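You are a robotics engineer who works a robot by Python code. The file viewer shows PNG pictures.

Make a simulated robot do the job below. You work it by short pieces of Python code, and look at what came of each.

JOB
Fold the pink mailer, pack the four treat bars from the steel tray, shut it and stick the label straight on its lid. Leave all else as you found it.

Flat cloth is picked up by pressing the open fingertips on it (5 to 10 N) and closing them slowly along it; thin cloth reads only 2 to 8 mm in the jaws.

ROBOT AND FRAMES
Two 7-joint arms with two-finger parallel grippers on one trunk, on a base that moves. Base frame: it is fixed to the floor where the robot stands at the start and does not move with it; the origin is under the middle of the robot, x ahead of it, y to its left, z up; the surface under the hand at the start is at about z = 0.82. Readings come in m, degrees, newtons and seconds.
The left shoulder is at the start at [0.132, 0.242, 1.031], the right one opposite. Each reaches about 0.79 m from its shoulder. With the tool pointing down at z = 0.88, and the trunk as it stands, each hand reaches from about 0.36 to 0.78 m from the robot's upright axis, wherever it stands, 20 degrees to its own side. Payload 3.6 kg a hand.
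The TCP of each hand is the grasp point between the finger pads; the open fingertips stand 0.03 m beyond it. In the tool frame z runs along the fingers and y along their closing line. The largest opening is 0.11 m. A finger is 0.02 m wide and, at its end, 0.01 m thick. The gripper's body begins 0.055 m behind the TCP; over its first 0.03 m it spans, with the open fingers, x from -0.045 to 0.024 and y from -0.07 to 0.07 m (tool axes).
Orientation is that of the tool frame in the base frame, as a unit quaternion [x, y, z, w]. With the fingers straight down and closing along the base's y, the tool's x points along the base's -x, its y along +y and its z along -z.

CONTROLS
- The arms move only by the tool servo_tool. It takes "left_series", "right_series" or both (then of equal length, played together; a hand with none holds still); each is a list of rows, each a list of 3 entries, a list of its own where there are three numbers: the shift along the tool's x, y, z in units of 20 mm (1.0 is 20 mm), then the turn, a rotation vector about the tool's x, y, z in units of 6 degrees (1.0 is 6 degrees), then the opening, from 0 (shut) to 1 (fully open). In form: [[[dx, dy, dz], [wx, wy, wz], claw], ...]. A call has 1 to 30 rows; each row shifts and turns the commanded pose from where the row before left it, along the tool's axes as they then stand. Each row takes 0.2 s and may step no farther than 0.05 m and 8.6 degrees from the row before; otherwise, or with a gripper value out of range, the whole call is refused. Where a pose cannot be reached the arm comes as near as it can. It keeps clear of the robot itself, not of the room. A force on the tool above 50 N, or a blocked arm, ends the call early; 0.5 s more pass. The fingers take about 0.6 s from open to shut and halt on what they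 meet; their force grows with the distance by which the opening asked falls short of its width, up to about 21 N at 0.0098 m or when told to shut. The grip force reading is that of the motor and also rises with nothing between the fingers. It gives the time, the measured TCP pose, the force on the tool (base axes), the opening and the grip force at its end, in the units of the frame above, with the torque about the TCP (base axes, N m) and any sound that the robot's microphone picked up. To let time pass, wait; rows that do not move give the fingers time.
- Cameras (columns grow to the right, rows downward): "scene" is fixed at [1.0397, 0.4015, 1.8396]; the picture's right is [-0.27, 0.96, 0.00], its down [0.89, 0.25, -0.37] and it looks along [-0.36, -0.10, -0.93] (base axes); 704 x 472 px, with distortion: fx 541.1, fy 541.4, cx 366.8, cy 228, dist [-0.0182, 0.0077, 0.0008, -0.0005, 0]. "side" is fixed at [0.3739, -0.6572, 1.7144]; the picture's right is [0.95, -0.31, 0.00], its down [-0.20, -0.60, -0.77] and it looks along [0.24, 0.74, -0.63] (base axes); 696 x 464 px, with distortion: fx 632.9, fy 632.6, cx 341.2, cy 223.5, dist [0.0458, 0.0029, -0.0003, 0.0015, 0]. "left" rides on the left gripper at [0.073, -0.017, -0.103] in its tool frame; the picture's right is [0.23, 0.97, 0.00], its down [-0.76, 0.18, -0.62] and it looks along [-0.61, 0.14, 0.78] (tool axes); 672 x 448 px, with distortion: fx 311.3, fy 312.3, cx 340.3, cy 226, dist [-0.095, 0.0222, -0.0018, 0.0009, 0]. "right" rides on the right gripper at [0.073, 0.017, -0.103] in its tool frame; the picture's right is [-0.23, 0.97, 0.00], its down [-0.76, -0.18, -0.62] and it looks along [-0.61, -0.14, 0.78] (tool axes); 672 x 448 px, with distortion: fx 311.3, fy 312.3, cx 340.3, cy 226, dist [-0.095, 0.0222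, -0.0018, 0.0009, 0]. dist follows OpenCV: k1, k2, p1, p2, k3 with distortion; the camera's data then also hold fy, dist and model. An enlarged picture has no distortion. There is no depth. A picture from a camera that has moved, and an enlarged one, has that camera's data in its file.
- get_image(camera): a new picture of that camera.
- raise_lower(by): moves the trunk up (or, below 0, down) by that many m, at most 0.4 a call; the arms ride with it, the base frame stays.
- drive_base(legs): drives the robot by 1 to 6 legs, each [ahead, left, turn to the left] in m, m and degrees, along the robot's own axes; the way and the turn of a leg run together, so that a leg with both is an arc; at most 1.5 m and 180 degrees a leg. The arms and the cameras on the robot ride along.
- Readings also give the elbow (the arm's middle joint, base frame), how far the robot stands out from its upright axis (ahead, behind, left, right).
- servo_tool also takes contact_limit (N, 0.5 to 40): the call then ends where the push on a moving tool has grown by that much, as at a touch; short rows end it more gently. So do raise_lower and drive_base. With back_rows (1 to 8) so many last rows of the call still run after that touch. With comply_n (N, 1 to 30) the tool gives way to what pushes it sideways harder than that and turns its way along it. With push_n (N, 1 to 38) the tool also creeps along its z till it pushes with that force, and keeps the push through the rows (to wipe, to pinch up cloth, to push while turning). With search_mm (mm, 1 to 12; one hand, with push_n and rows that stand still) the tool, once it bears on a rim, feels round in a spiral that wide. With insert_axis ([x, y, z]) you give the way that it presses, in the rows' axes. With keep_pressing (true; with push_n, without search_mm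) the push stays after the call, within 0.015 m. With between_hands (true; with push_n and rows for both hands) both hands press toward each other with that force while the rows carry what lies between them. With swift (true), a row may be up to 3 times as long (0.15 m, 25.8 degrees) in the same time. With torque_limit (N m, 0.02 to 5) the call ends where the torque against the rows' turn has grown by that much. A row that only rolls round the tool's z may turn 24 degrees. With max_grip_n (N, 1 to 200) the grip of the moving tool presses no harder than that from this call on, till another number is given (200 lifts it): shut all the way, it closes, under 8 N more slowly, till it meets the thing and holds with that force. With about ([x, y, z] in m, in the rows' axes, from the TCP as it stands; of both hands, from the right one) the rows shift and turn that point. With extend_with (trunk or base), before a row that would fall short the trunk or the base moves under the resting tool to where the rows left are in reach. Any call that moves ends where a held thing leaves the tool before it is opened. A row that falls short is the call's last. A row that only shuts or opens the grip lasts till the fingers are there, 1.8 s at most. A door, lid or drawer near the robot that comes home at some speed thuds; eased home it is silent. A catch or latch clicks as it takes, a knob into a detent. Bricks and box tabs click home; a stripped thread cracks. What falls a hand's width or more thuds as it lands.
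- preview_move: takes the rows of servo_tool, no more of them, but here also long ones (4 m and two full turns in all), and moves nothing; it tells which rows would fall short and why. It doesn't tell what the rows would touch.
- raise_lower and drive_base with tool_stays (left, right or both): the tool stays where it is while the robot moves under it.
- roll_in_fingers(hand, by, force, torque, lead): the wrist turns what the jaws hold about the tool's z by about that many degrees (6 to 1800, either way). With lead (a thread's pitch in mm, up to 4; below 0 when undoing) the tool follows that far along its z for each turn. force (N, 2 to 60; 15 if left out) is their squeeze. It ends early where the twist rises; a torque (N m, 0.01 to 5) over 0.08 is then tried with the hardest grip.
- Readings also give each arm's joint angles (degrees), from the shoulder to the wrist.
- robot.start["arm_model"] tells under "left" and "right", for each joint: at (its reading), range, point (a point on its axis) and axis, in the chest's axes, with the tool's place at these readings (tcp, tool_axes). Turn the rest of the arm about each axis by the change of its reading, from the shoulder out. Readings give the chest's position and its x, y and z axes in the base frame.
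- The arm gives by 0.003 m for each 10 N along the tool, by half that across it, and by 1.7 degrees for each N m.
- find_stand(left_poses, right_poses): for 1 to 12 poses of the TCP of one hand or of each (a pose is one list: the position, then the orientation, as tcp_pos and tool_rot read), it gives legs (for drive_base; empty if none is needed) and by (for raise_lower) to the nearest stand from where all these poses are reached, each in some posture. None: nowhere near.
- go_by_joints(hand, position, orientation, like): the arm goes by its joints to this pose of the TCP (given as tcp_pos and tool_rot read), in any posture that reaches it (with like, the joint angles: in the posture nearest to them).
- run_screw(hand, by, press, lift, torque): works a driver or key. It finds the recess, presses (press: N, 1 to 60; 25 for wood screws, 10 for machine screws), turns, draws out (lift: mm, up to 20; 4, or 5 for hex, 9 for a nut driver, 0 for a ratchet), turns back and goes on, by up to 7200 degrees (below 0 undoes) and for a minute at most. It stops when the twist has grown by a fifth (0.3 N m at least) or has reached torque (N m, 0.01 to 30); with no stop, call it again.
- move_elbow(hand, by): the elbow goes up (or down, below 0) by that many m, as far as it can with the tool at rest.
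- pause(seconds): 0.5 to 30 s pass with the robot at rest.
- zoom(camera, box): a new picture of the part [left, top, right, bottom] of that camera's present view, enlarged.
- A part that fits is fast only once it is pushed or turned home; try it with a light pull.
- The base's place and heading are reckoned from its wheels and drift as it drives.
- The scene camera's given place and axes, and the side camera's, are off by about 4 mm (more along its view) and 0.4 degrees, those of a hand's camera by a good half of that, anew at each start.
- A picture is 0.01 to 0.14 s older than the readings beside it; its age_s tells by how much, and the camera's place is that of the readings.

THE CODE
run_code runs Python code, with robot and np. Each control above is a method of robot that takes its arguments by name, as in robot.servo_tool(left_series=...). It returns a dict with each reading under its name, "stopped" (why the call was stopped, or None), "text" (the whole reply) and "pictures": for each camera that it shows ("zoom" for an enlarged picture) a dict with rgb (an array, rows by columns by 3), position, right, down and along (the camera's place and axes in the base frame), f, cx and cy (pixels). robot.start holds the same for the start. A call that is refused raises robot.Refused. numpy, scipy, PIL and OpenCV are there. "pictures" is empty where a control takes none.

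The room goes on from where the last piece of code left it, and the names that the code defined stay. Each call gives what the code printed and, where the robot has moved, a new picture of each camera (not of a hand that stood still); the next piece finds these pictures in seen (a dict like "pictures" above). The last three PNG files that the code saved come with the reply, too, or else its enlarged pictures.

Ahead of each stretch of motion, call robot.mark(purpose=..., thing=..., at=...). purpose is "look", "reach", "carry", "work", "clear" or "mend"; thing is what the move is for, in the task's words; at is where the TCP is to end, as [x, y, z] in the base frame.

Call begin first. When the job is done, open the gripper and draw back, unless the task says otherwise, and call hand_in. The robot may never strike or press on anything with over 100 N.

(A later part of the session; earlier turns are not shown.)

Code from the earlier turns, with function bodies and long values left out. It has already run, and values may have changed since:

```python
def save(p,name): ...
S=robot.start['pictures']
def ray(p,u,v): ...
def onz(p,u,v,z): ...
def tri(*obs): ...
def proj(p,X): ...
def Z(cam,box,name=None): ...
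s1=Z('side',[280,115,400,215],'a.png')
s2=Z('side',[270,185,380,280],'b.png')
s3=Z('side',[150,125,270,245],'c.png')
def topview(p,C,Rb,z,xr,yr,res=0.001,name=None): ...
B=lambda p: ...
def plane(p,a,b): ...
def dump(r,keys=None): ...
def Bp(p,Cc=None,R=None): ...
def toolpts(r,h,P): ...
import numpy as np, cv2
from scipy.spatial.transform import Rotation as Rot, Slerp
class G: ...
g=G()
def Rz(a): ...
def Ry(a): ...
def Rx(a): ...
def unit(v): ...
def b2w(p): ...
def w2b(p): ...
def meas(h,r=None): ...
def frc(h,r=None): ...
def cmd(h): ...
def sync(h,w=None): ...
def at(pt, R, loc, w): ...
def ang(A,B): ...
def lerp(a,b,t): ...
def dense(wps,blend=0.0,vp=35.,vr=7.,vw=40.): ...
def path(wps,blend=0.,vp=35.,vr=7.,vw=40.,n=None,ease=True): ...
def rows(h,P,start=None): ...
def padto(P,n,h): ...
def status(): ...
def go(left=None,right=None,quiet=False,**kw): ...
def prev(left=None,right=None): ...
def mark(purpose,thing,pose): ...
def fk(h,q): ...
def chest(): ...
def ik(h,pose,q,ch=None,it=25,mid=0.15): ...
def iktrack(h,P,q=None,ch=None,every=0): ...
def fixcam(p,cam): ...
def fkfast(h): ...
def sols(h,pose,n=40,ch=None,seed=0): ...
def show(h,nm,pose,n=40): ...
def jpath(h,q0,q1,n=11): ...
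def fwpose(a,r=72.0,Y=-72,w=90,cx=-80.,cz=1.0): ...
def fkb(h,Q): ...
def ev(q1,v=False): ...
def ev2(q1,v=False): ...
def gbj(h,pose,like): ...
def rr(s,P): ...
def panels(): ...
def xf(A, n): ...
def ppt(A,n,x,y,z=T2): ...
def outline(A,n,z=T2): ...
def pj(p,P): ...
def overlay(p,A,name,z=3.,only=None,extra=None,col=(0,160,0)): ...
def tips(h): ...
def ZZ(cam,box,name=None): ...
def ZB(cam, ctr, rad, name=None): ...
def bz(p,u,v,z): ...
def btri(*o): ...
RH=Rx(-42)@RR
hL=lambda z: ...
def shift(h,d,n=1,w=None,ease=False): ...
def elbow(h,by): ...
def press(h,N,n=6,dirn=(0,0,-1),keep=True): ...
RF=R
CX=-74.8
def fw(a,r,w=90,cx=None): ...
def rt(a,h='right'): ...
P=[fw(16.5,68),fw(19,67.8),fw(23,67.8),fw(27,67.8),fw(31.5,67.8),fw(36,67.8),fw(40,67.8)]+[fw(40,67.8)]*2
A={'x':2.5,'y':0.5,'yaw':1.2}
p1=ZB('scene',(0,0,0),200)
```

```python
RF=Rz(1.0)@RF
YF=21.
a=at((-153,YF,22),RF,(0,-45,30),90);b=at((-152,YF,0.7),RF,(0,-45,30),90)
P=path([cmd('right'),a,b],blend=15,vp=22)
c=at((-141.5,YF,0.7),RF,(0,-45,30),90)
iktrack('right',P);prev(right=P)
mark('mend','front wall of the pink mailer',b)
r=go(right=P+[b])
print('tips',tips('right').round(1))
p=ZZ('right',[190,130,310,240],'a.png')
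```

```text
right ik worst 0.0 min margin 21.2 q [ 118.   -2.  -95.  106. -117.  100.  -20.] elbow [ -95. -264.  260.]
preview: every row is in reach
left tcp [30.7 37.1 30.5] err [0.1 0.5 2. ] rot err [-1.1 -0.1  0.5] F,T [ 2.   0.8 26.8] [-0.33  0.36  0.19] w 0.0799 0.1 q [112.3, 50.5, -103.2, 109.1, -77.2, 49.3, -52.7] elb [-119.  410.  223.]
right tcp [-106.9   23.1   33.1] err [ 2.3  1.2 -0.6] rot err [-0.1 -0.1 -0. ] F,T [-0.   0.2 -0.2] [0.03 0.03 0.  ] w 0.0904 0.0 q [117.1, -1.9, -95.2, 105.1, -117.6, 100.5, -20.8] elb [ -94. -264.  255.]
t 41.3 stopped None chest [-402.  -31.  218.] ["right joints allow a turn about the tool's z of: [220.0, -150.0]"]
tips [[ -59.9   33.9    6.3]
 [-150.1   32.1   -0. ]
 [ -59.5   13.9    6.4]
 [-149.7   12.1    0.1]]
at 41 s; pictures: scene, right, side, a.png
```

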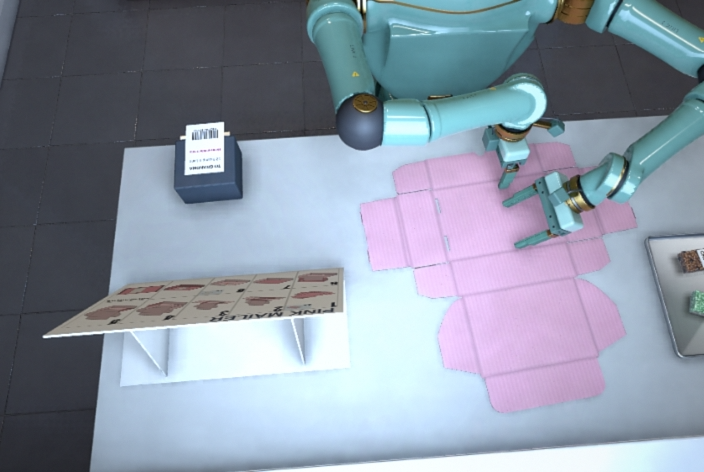

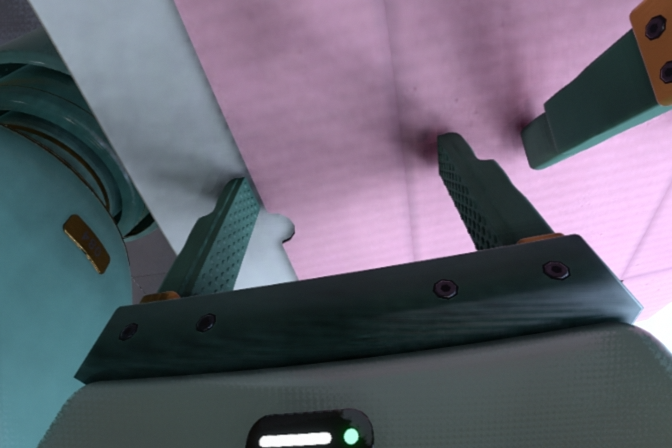

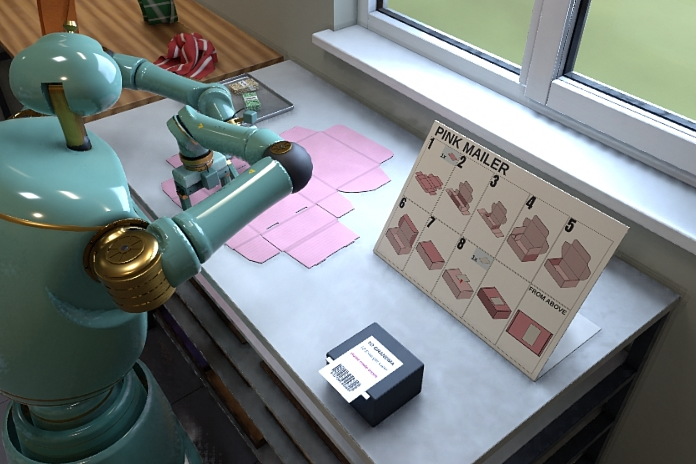

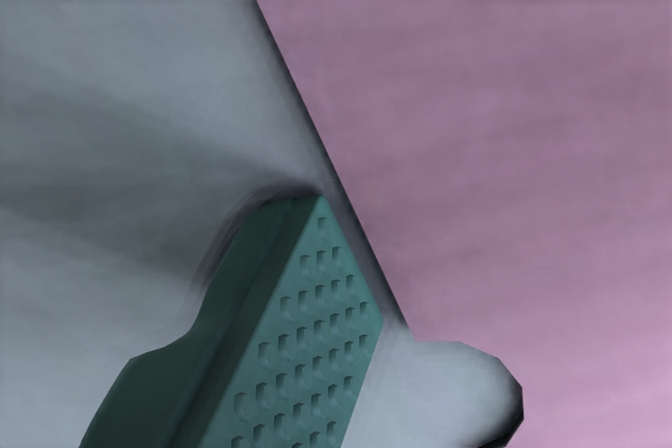

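```python
CX=-77.8
def fw(a,r,w=90,cx=None,cz=0.6):
    t=np.radians(a);return at(((cx or CX)-r*np.cos(t),YF,cz+r*np.sin(t)),RF,(0,-w/2,30),w)
P=[fw(0,71),fw(0,68),fw(0,66.5),fw(2,66),fw(6,65.5),fw(11,65),fw(16,64.5),fw(20,64.5),fw(24,64.5),fw(28,64.5)]+[fw(28,64.5)]*2
mark('work','fold up the front wall of the pink mailer',P[-1])
r=go(right=P);rt(26)
print('tips',tips('right').round(1))
p=ZZ('right',[190,130,310,240],'a.png')
```

```text
left tcp [30.7 37.1 30.5] err [0.1 0.5 2. ] rot err [-1.1 -0.1  0.5] F,T [ 2.   2.2 27.7] [-0.33  0.35  0.16] w 0.0799 0.1 q [112.3, 50.5, -103.2, 109.1, -77.2, 49.3, -52.8] elb [-119.  410.  223.]
right tcp [-89.3  21.   65.4] err [ 2.7 -0.9  1.5] rot err [ 0.3  0.2 -0.3] F,T [ 0.5 -0.1  0.2] [ 0.   -0.02 -0.02] w 0.0904 0.1 q [120.4, -1.0, -93.1, 101.3, -114.1, 102.3, -26.3] elb [ -97. -267.  277.]
t 43.9 stopped None chest [-402.  -31.  218.] ["right joints allow a turn about the tool's z of: [220.0, -150.0]"]
radial -0.4 tang -0.4
tips [[ -42.3   31.7   38.4]
 [-132.5   30.4   32.5]
 [ -42.    11.7   38.4]
 [-132.2   10.4   32.5]]
at 44 s; pictures: scene, right, side, a.png
```

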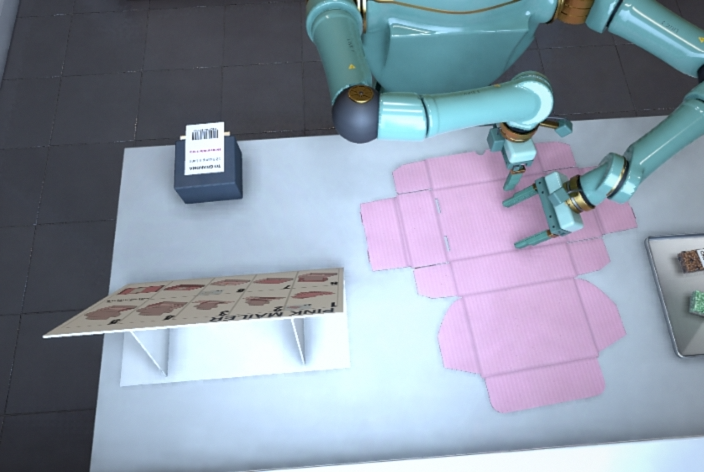

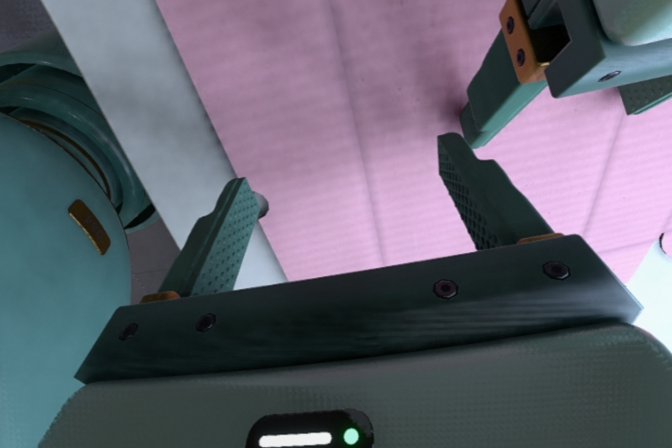

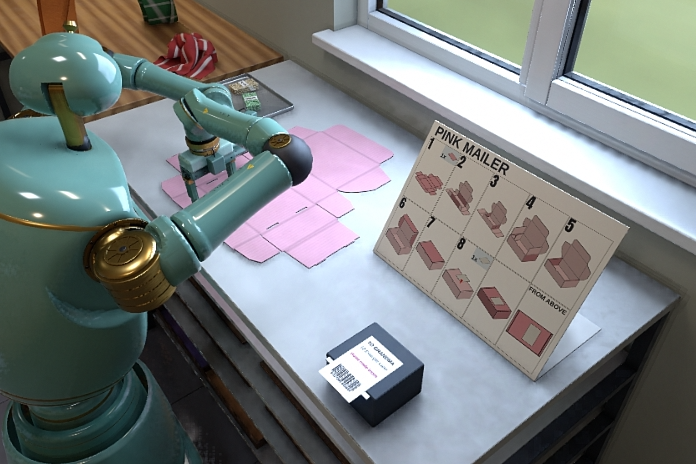

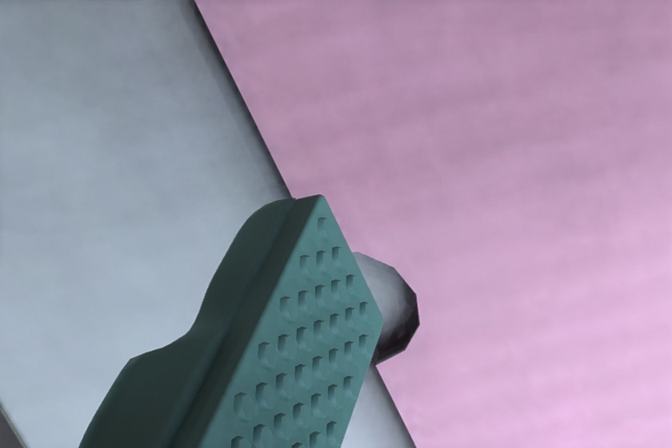

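```python
p2b=ZZ('side',[235,225,305,275],'b.png')
p3b=ZZ('side',[150,160,220,215],'a.png')
p1=ZB('scene',(0,0,0),200);overlay(p1,A,'c.png')
```

```text
at 44 s; pictures: b.png, a.png, c.png
```

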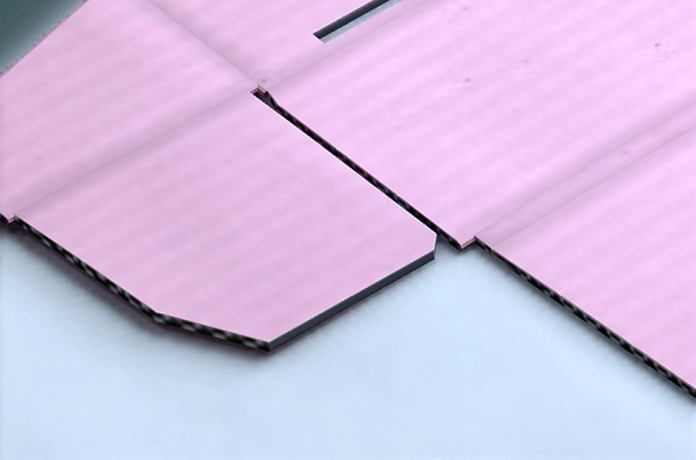

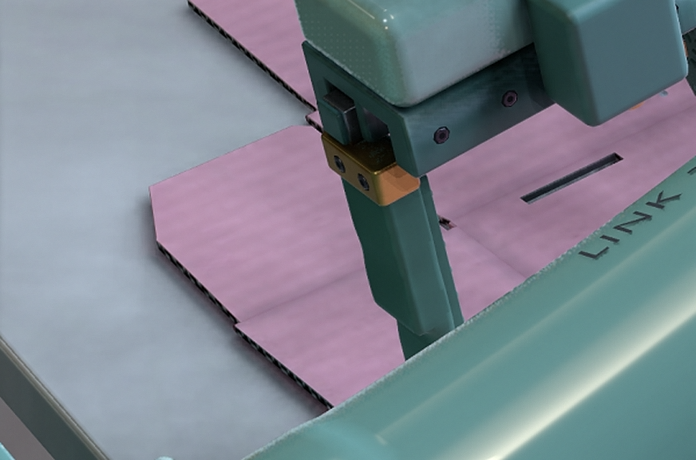

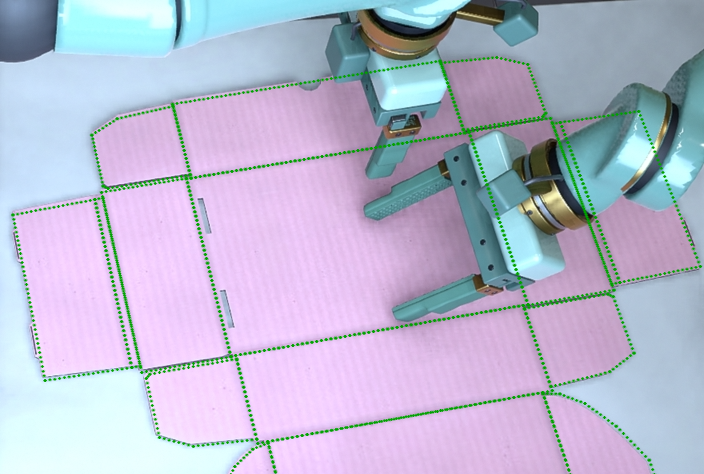

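```python
a=at((-153,YF,20),RF,(0,-45,30),90);b=at((-152.5,YF,0.5),RF,(0,-45,30),90)
P=path([cmd('right'),a,b],blend=8,vp=14)
def fc(th,pre,w=90,drop=2.3,Y=None):
    t=np.radians(th);r=72-pre
    return at((CX-r*np.cos(t)-1.5*np.sin(t),YF if Y is None else Y,1.7+r*np.sin(t)-1.5*np.cos(t)-drop),RF,(0,-w/2,30),w)
P+=[b,fc(2,0),fc(2,3),fc(3.5,4.5),fc(7,5),fc(12,5.5),fc(17,5.5),fc(22,5.5),fc(27,5),fc(32,4.5),fc(36,4)]+[fc(36,4)]*2
mark('work','fold up the front wall of the pink mailer',P[-1])
r=go(right=P);rt(34)
print('tips',tips('right').round(1))
p=ZZ('right',[190,130,310,240],'a.png')
```

```text
left tcp [30.7 37.1 30.5] err [0.1 0.5 2. ] rot err [-1.1 -0.1  0.5] F,T [ 2.9  1.  27.5] [-0.32  0.34  0.15] w 0.0799 0.0 q [112.2, 50.4, -103.2, 109.0, -77.1, 49.3, -52.8] elb [-121.  409.  222.]
right tcp [-91.7  22.1  70.9] err [-0.8  0.2 -0.3] rot err [ 0.2  0.5 -0.3] F,T [-8.9  1.9 -1.4] [ 0.04  0.19 -0.08] w 0.0925 3.7 q [121.4, -1.2, -92.8, 101.2, -112.8, 102.5, -26.4] elb [ -98. -266.  282.]
t 47.5 stopped None chest [-404.  -31.  217.] ["right joints allow a turn about the tool's z of: [220.0, -150.0]"]
radial 6.6 tang 6.1
tips [[ -43.9   32.8   43.7]
 [-136.2   31.5   38.2]
 [ -43.6   12.8   43.7]
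 [-136.    11.5   38.2]]
at 48 s; pictures: scene, right, side, a.png
```

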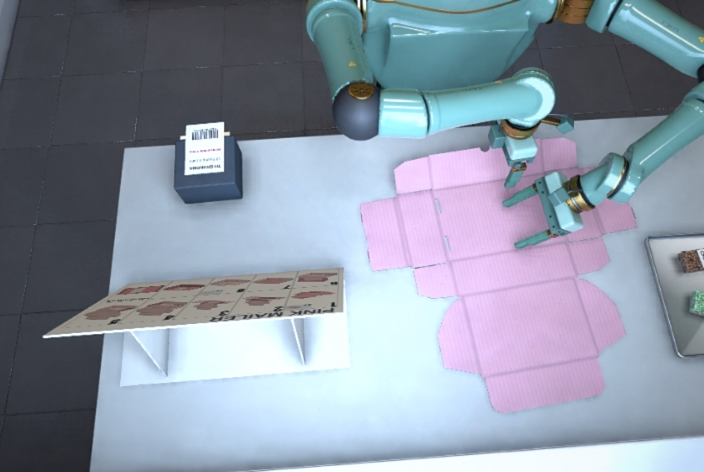

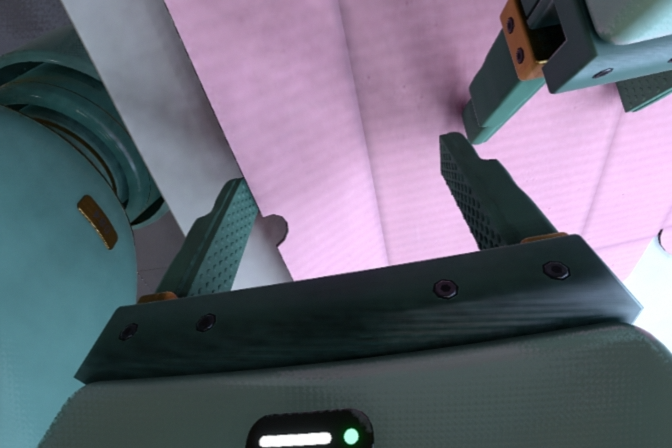

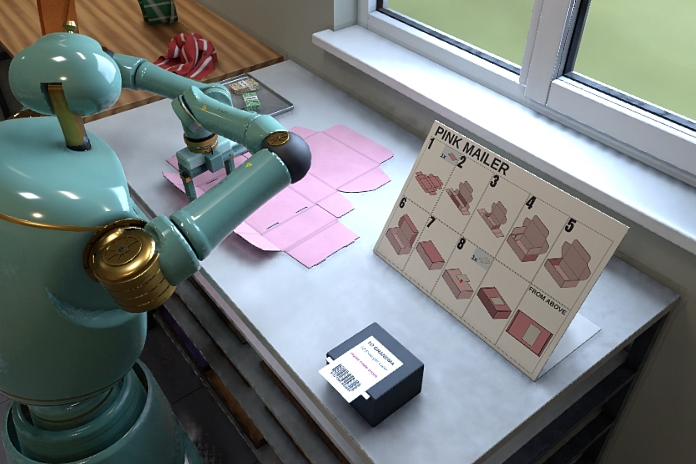

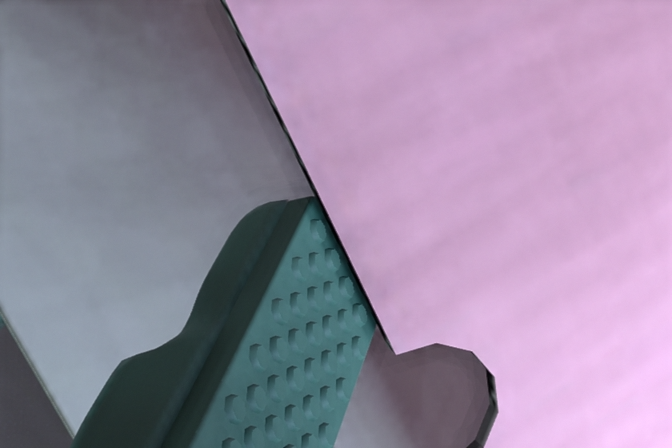

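```python
P=[fc(41,3.8),fc(46,3.5,drop=2.8),fc(51,3,drop=3.3),fc(56,2.6,drop=4),fc(61,2.2,drop=5),fc(66,2,drop=6)]+[fc(66,2,drop=6)]*2
r=go(right=P);rt(65);print('tips',tips('right').round(1))
p=ZZ('side',[220,190,340,280],'a.png');overlay(p,dict(A,F=65),'a.png',only=['F','FR','oR'])
```

```text
left tcp [30.7 37.1 30.5] err [0.1 0.5 2. ] rot err [-1.1 -0.1  0.5] F,T [ 2.4  1.1 25.7] [-0.37  0.32  0.13] w 0.0799 0.1 q [112.2, 50.4, -103.2, 109.0, -77.1, 49.3, -52.9] elb [-121.  409.  222.]
right tcp [-65.   22.3  92.7] err [-0.2  0.3  0.6] rot err [ 0.   0.7 -0.1] F,T [-5.8  1.9  3.8] [ 0.03  0.37 -0.09] w 0.0917 2.7 q [123.8, -1.2, -92.4, 95.0, -110.3, 103.9, -33.3] elb [-102. -266.  295.]
t 49.2 stopped None chest [-404.  -31.  217.] ["right joints allow a turn about the tool's z of: [230.0, -140.0]"]
radial 5.9 tang 3.7
tips [[ -17.8   33.    65.3]
 [-109.3   31.4   60.2]
 [ -17.4   13.    65.3]
 [-109.    11.4   60.2]]
at 49 s; pictures: scene, right, side, a.png
```

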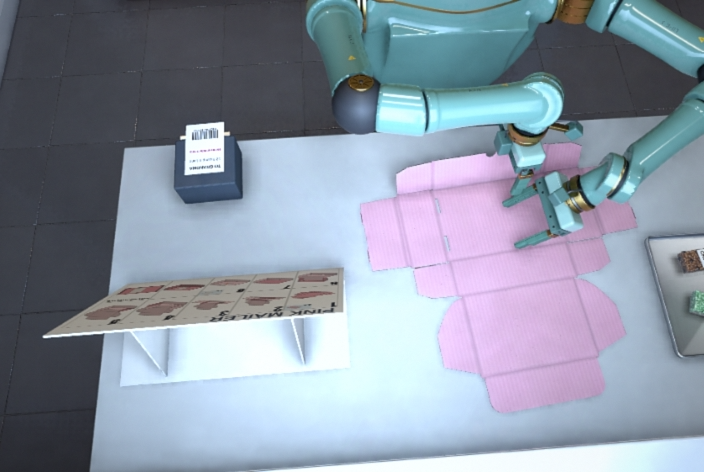

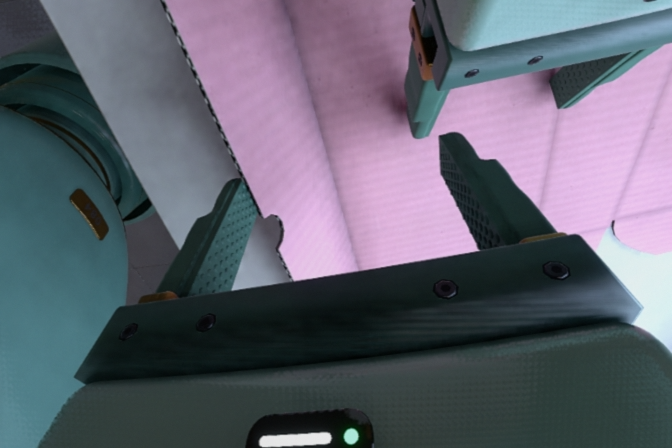

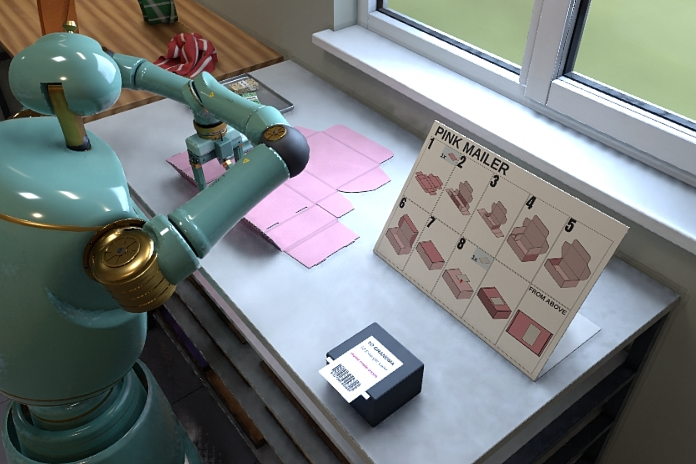

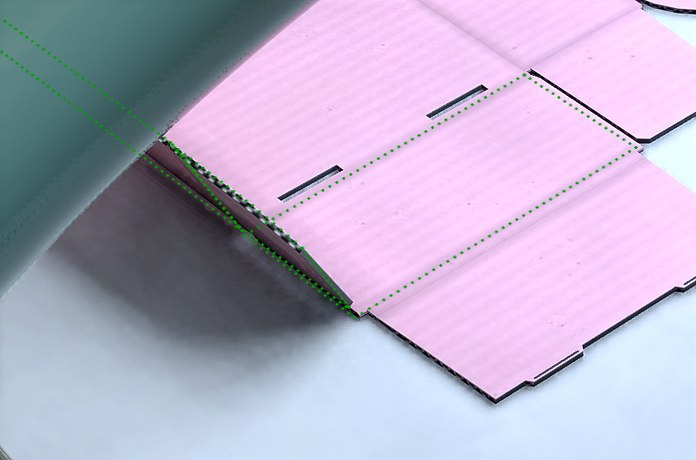

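```python
P=[fc(60,0.5,drop=6),fc(52,0,drop=6),fc(44,0,drop=6),fc(36,-1,drop=6,Y=14),fc(32,-2,drop=6,Y=-5),fc(31,-2,drop=6,Y=-28),fc(31,-2,drop=6,Y=-48),fc(31,-2,drop=6,Y=-60),fc(31,-2,drop=6,Y=-64)]
mark('work','fold up the front wall of the pink mailer',P[-1])
r=go(right=P);print('tips',tips('right').round(1))
p1=ZZ('side',[220,190,340,280],'a.png');p2=ZB('scene',(0,0,0),200,'b.png')
```

```text
left tcp [30.7 37.2 30.5] err [0.2 0.6 2. ] rot err [-1.1 -0.1  0.5] F,T [ 0.4  1.6 26.8] [-0.3   0.31  0.23] w 0.0799 0.0 q [112.7, 50.6, -103.1, 109.4, -77.2, 49.6, -52.5] elb [-119.  410.  220.]
right tcp [-96.7 -63.4  66.6] err [ 2.4 -0.4  1.1] rot err [ 0.4 -0.2 -0.2] F,T [-0.4 -0.4 -0.6] [ 0.01 -0.03  0.  ] w 0.0904 0.0 q [121.8, 14.7, -93.7, 116.9, -114.0, 101.7, -26.2] elb [-110. -350.  278.]
t 51.3 stopped None chest [-401.  -30.  214.] ["right joints allow a turn about the tool's z of: [230.0, -150.0]"]
tips [[ -49.7  -52.6   39.9]
 [-139.8  -54.1   33.5]
 [ -49.3  -72.6   39.9]
 [-139.5  -74.1   33.4]]
at 51 s; pictures: scene, right, side, a.png, b.png
```

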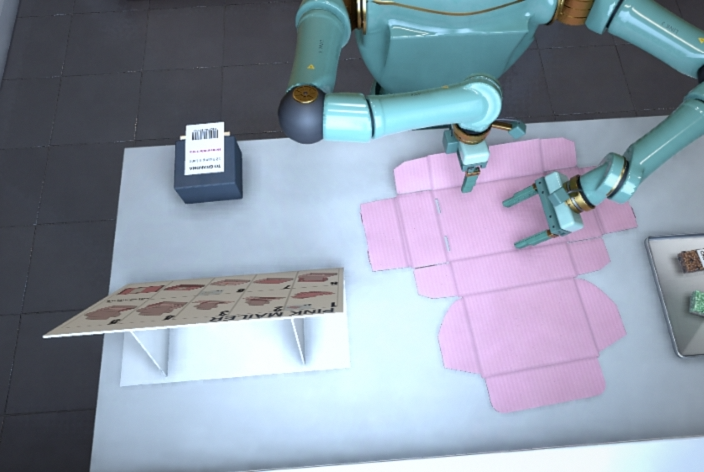

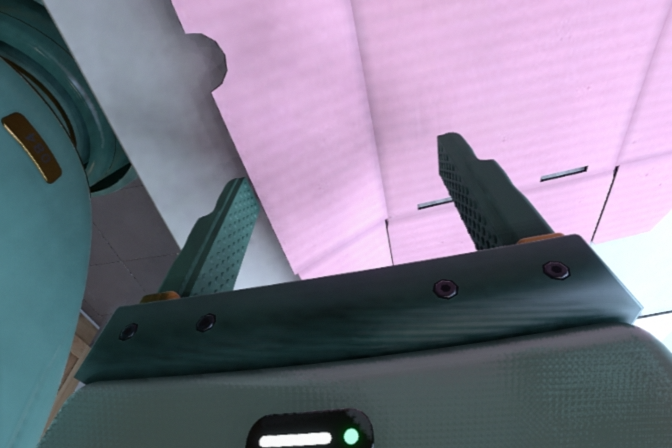

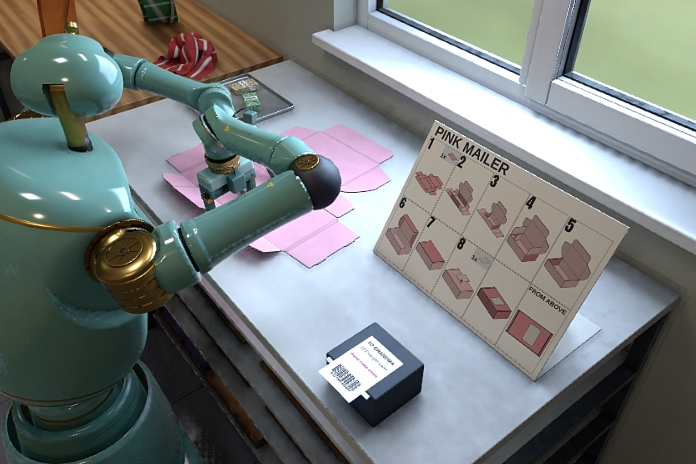

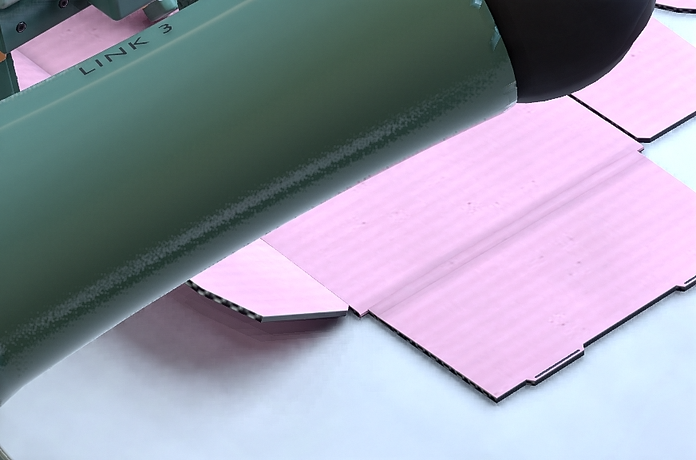

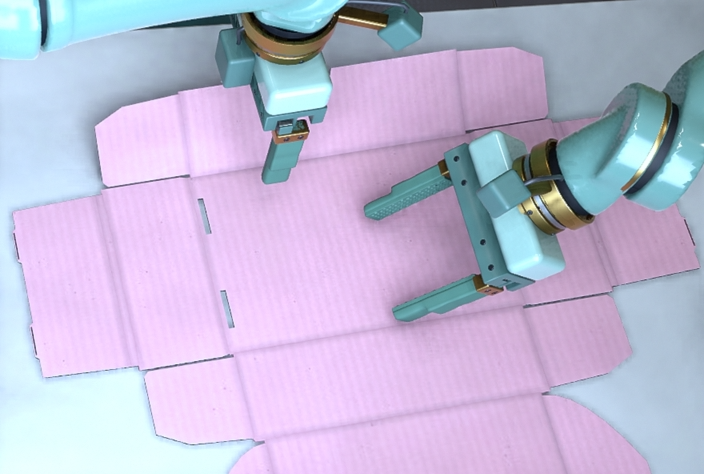

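```python
from scipy.optimize import least_squares
lib4=r'''
def fit(A,keys,obs,v=True):
    def res(x):
        B=dict(A,**dict(zip(keys,x)));return np.concatenate([(pj(p,[ppt(B,n,*f)])[0]-(u,w))/p['f']*np.linalg.norm(b2w(ppt(B,n,*f))-p['position'])*1000 for p,u,w,n,f in obs])
    s=least_squares(res,[A.get(k,0.)+0.01 for k in keys]);B=dict(A,**{k:round(float(x),1) for k,x in zip(keys,s.x)})
    if v: print({k:B[k] for k in keys},'res mm',s.fun.round(1))
    return B
'''
exec(lib4)
# refine side camera with the first pictures of the flat blank
ob=[(s2,509,256,(73.3,-274,3)),(s2,260,408,(-73.3,-274,3)),(s1,581,305,(277.5,-176,3)),(s1,154,53,(277.5,176,3)),(s1,533,237,(307,-112,3)),(s1,259,76,(307,112,3)),(s2,485,119,(135,-194.5,3)),(s3,297,237,(-81.5,120.5,3)),(s3,164,246,(-146.5,170,3)),(s3,161,222,(-135,194.5,3)),(s3,199,286,(-152,120,3)),(s3,233,187,(-80.5,197,3)),(s2,404,170,(80.5,-197,3))]
Rc0,tc0=g.camfix['scene'];cs=Rc0@S['side']['position']+tc0
def setside(x):
    Rr=Rot.from_rotvec(x[:3]/1000).as_matrix();g.camfix['side']=(Rr@Rc0,Rr@(tc0-cs)+cs+x[3:]/1000)
def res(x):
    setside(x);return np.concatenate([(pj(fixcam(p,'side'),[X])[0]-(u,v))/p['f']*1400 for p,u,v,X in ob]+[x[:3]/7*0.7,x[3:]/5*0.7])
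s=least_squares(res,np.zeros(6));setside(s.x);print(s.x,s.fun.round(1))
p1=ZZ('side',[220,190,340,280])
A=fit(A,['x','y','yaw'],[(p1,496,400,'iR',(-73.3,-274,3)),(p2,14,211,'iR',(-73.3,-274,3)),(p2,46,377,'iR',(73.3,-274,3)),(p2,699,268,'iL',(73.3,274,3)),(p2,158,436,'BR',(135,-194.5,3)),(p2,633,352,'BL',(135,194.5,3))])
A=fit(A,['F'],[(p1,261,317,'FR',(-135,-194.5,3)),(p1,189,282,'FR',(-146.5,-170,3)),(p2,96,127,'FR',(-135,-194.5,3)),(p2,179,93,'F',(-152,-120,3)),(p2,456,50,'F',(-152,120,3))])
ZZ('right',[190,130,310,240],'a.png');
```

```text
[-1.518  -3.6738  1.7326 -6.1638 -1.0781  1.7659] [-0.3  0.  -0.3  0.2 -0.2  0.5 -0.4  0.   0.1 -1.2  1.1  0.4  0.2 -0.2  0.2  1.1  0.1 -0.  -0.5 -0.1 -0.  -0.4  0.  -0.2  0.1 -0.1 -0.2 -0.4  0.2
 -0.9 -0.2  0.2]
{'x': 1.7, 'y': 1.0, 'yaw': 0.9} res mm [-0.3 -0.5 -0.8  0.6 -1.5  0.2  1.2 -1.1  0.1 -0.9  0.3  0.9]
{'F': 28.8} res mm [ 0.1 -0.4  5.5  2.4 -0.4 -1.1  0.7 -1.  -0.1 -1.1]
at 51 s; pictures: a.png
```

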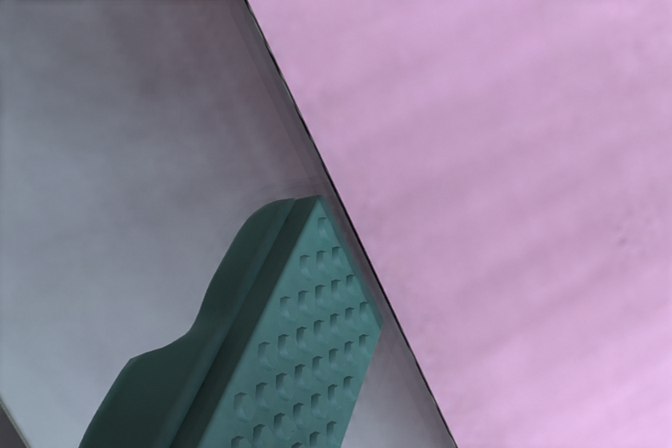

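```python
CX=-78.3+1.7+1.0   # nominal pad sits 1.7 mm inside the real one; crease at Y=-70
def fp(th,w=90,Y=-70,r=61.,off=0):
    t=np.radians(th)
    if th<=86: X=CX-72*np.cos(t)-1.5*np.sin(t)+off;Zc=1.7+72*np.sin(t)-1.5*np.cos(t)-(72-r)
    else: X=CX-r*np.cos(t)-1.5*np.sin(t)+off;Zc=1.7+r*np.sin(t)-1.5*np.cos(t)
    return at((X,Y,Zc),RF,(0,-w/2,30),w)
P=[fp(29,off=-4,Y=-67,r=65),fp(29,off=-3,r=62),fp(31,off=1.5),fp(37,off=1.5),fp(45,off=1.5),fp(54,85,off=1.5),fp(63,78,off=1),fp(72,71,off=1),fp(81,65,off=1),fp(90,60,off=1)]+[fp(a,60,off=1) for a in(98,106,113,119,123,126,126,126,126)]
mark('work','fold up the front wall of the pink mailer',P[-1])
r=go(right=P);rt(125);print('tips',tips('right').round(1))
p1=ZZ('side',[220,190,340,280]);overlay(p1,dict(A,F=125),'a.png',only=['F','FR','oR'])
p2=ZB('scene',(0,0,0),200);overlay(p2,dict(A,F=125),'b.png',only=['F','FR','FL'])
```

```text
left tcp [30.7 37.2 30.5] err [0.2 0.6 2. ] rot err [-1.1 -0.1  0.5] F,T [ 0.6  2.  26.8] [-0.33  0.35  0.16] w 0.0799 0.1 q [112.6, 50.6, -103.1, 109.3, -77.2, 49.6, -52.6] elb [-119.  410.  220.]
right tcp [-11.8 -69.7  83.7] err [ 0.3 -0.4 -0.2] rot err [0.  0.3 0.1] F,T [-2.9 -0.3  2.6] [-0.04  0.16  0.  ] w 0.0607 1.5 q [124.1, 13.3, -96.5, 98.1, -110.4, 102.0, -44.6] elb [-109. -347.  291.]
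t 55.2 stopped None chest [-401.  -30.  214.] ["right joints allow a turn about the tool's z of: [240.0, -130.0]"]
radial 0.5 tang 3.9
tips [[ 20.2 -59.1  55.6]
 [-40.4 -60.4  51.8]
 [ 20.6 -79.1  55.7]
 [-39.9 -80.4  51.9]]
at 55 s; pictures: scene, right, side, a.png, b.png
```

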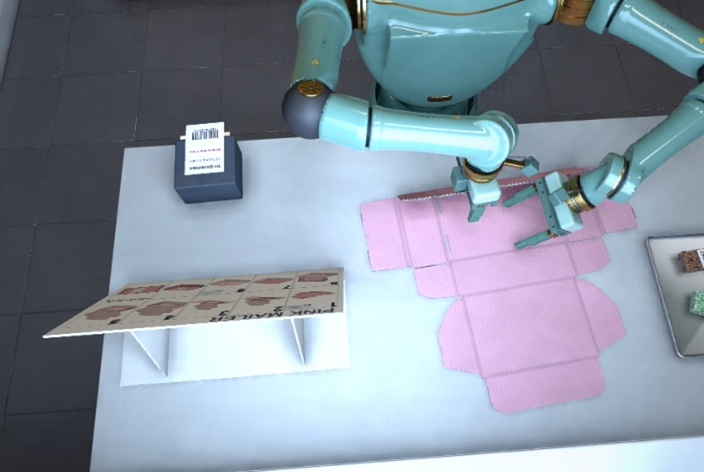

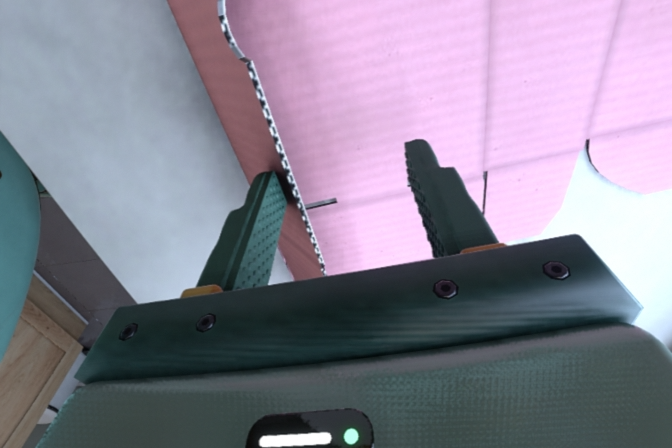

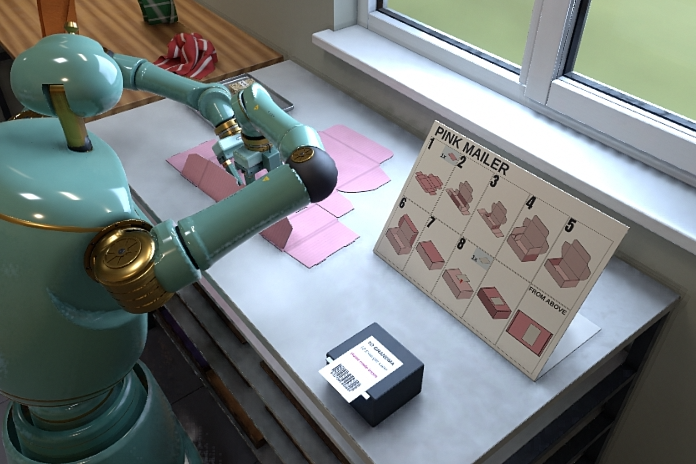

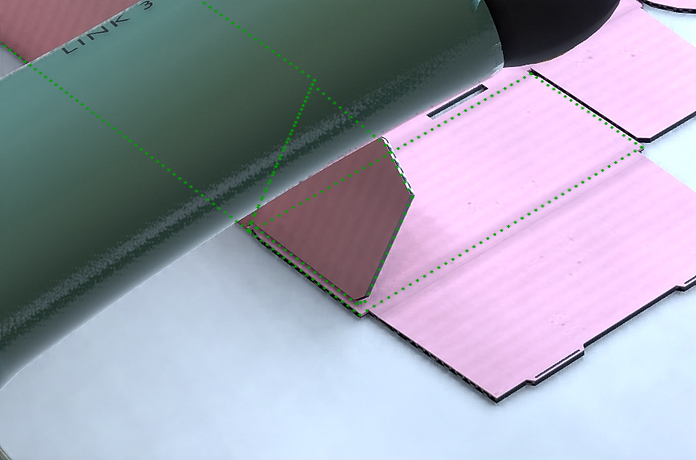

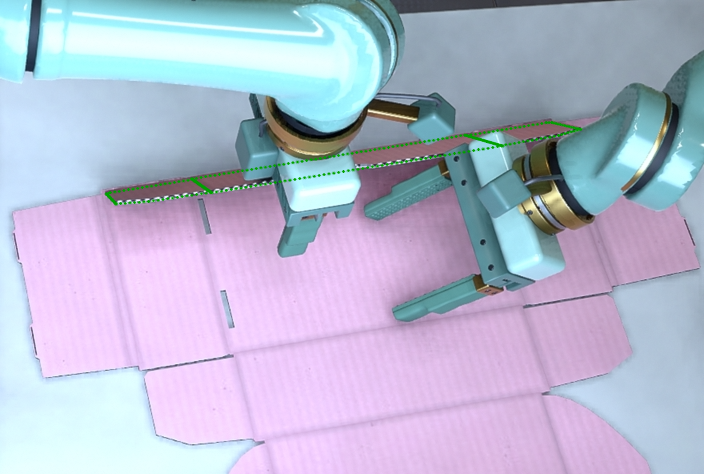

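```python
P=[fp(a,60,r=63) for a in(120,111,101,91,82,75,71,70)]
r=go(right=P);print('tips',tips('right').round(1))
p1=ZZ('side',[220,190,340,280]);overlay(p1,dict(A,F=88),'a.png',only=['F','FR','oR'])
p2=ZB('scene',(0,0,0),200);overlay(p2,dict(A,F=88),'b.png',only=['F','FR','FL'])
```

```text
left tcp [30.7 37.2 30.5] err [0.2 0.6 2. ] rot err [-1.2 -0.1  0.4] F,T [ 0.9  1.8 28.1] [-0.31  0.34  0.19] w 0.0799 0.0 q [112.7, 50.7, -103.1, 109.4, -77.2, 49.6, -52.5] elb [-119.  410.  220.]
right tcp [-71.4 -69.6  91.3] err [ 2.4 -0.3 -0.5] rot err [-0.1  0.1 -0. ] F,T [-0.2  0.5 -0.3] [-0.    0.02 -0.03] w 0.0603 0.1 q [125.3, 15.6, -93.4, 111.5, -110.4, 103.0, -33.6] elb [-115. -355.  296.]
t 57.2 stopped None chest [-401.  -30.  214.] ["right joints allow a turn about the tool's z of: [240.0, -140.0]"]
tips [[-39.5 -59.1  63.3]
 [-99.7 -60.3  59.3]
 [-39.1 -79.1  63.4]
 [-99.3 -80.3  59.4]]
at 57 s; pictures: scene, right, side, a.png, b.png
```

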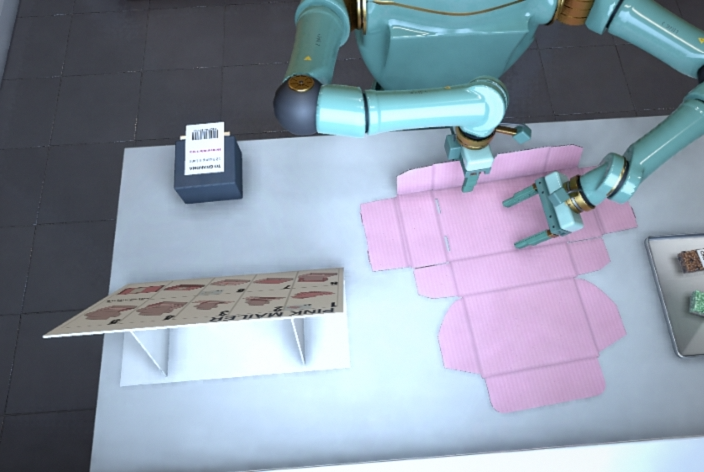

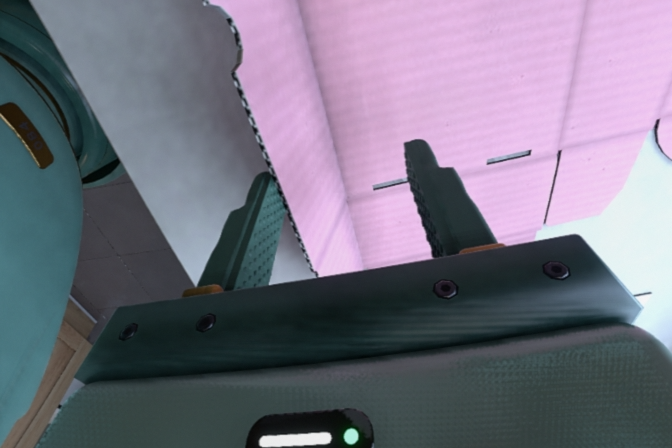

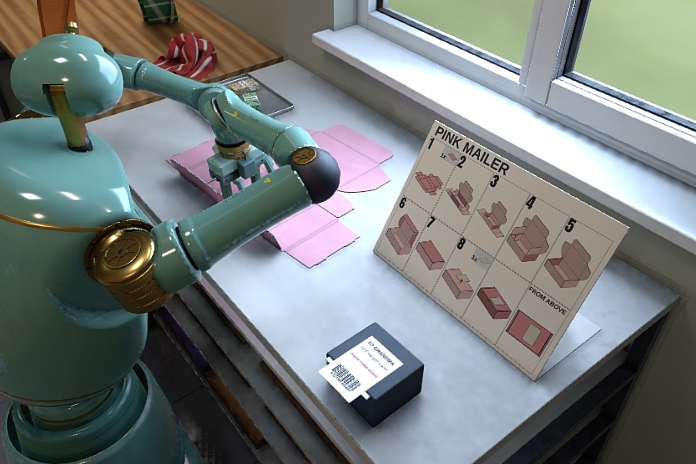

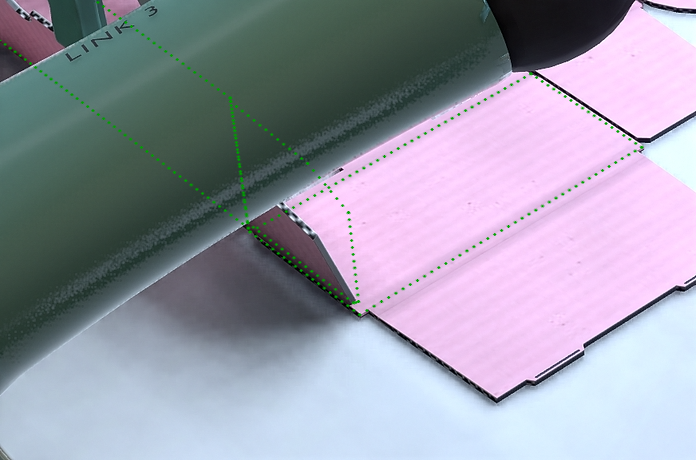

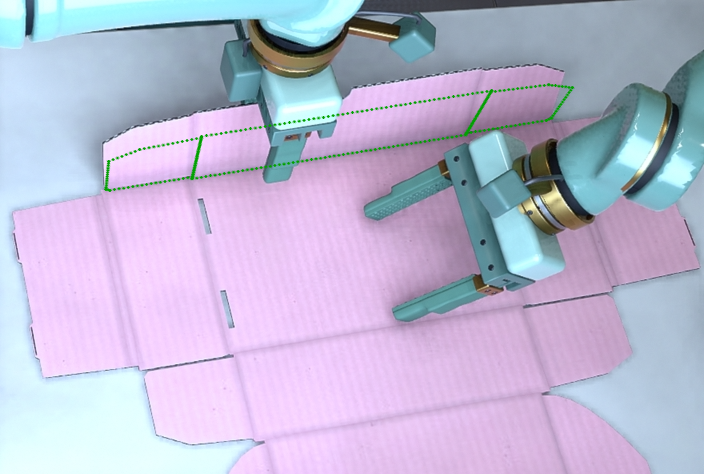

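```python
A=fit(A,['F'],[(p1,318,235,'FR',(-135,-194.5,3)),(p2,103,144,'FR',(-135,-194.5,3)),(p2,564,71,'FL',(-135,194.5,3))])
ZZ('right',[220,130,340,240],'a.png');
```

```text
{'F': 70.4} res mm [-0.7  0.3  0.9  0.1  0.2  0.5]
at 57 s; pictures: a.png
```

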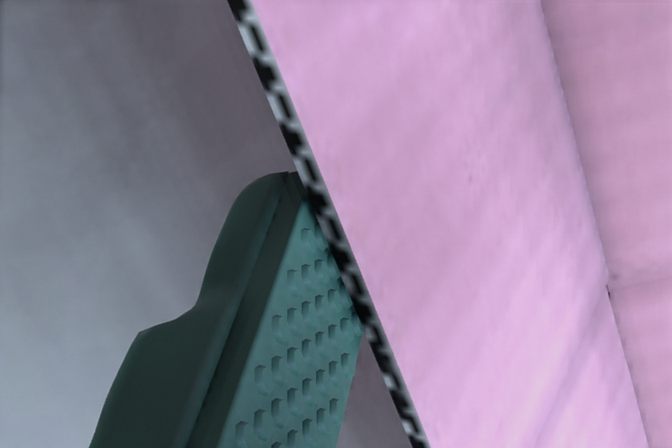

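```python
sync('left',80)
p,R,w=cmd('left')
hL2=lambda z:at((47,25,z),RH,(-10,0,30),42)
P=path([(p,R,80),(p+[0,0,7],R,80),hL2(8),hL2(3.5)],blend=3,vp=9,vw=16)
mark('work','base of the pink mailer, to hold it down',P[-1])
go(left=P,quiet=True);r=press('left',18,n=5)
P=[fp(a,60,off=1) for a in(76,85,95,105,115,124,132,139,144,148,150,150,150)]
mark('work','fold up the front wall of the pink mailer',P[-1])
r=go(right=P);rt(150);print('tips',tips('right').round(1))
p1=ZZ('side',[220,190,340,280]);overlay(p1,dict(A,F=150),'a.png',only=['F','FR','oR'])
P=[fp(a,60,r=63) for a in(144,133,121,109,97,86,78,75)]
r=go(right=P)
p1=ZZ('side',[220,190,340,280]);overlay(p1,dict(A,F=88),'b.png',only=['F','FR','oR'])
p2=ZB('scene',(0,0,0),200);overlay(p2,dict(A,F=88),'c.png',only=['F','FR','FL'])
```

```text
left tcp [45.2 36.8 31.4] err [-1.8 -0.8 -1.1] rot err [ 0.2 -0.  -0.6] F,T [-6.8  1.5 19.1] [-0.23  0.18 -0.12] w 0.0418 1.2 q [113.0, 48.6, -102.7, 105.6, -76.8, 53.0, -55.5] elb [-115.  397.  223.]
right tcp [-70.5 -69.5  92.4] err [ 3.3 -0.1  0.6] rot err [0.1 0.1 0.1] F,T [-0.1  0.  -0.1] [0.03 0.01 0.01] w 0.0602 0.1 q [125.3, 15.6, -93.4, 111.4, -110.4, 103.0, -33.6] elb [-113. -357.  295.]
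t 59.5 stopped None chest [-401.  -32.  214.] ["left joints allow a turn about the tool's z of: [110.0, -260.0]"]
left tcp [45.5 36.8 31.4] err [-1.5 -0.8 -1.1] rot err [ 0.1 -0.  -0.4] F,T [-4.   0.3 18.4] [-0.21  0.11 -0.04] w 0.0418 0.6 q [112.9, 48.5, -102.7, 105.4, -76.8, 52.9, -55.6] elb [-113.  402.  223.]
right tcp [  7.3 -69.5  71.2] err [ 2.  -0.2  5.7] rot err [ 0.2  0.5 -0. ] F,T [-3.6  0.9  8.6] [-0.02  0.33  0.  ] w 0.0609 1.6 q [122.6, 12.1, -98.2, 93.8, -110.4, 100.2, -47.0] elb [-105. -342.  281.]
t 62.2 stopped None chest [-402.  -31.  217.] ["right joints allow a turn about the tool's z of: [240.0, -120.0]"]
radial 1.2 tang 9.2
tips [[ 39.3 -58.9  43.1]
 [-21.5 -60.1  39.4]
 [ 39.7 -78.9  43.1]
 [-21.1 -80.1  39.5]]
left tcp [44.3 38.  31.7] err [-2.7  0.4 -0.8] rot err [ 0.1 -0.  -0.4] F,T [-5.3  0.6 18.6] [-0.15  0.16 -0.03] w 0.0417 0.4 q [113.0, 48.6, -102.7, 105.6, -76.9, 52.9, -55.4] elb [-113.  402.  223.]
right tcp [-64.4 -69.1  94.6] err [3.5 0.2 0.8] rot err [ 0.1 -0.2 -0. ] F,T [-0.3 -0.3  0.1] [ 0.03 -0.    0.  ] w 0.0601 0.1 q [125.9, 15.3, -93.9, 109.9, -109.6, 102.6, -34.8] elb [-113. -358.  304.]
t 64.4 stopped None chest [-400.  -32.  215.] ["right joints allow a turn about the tool's z of: [240.0, -140.0]"]
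at 64 s; pictures: scene, right, left, side, a.png, b.png, c.png
```

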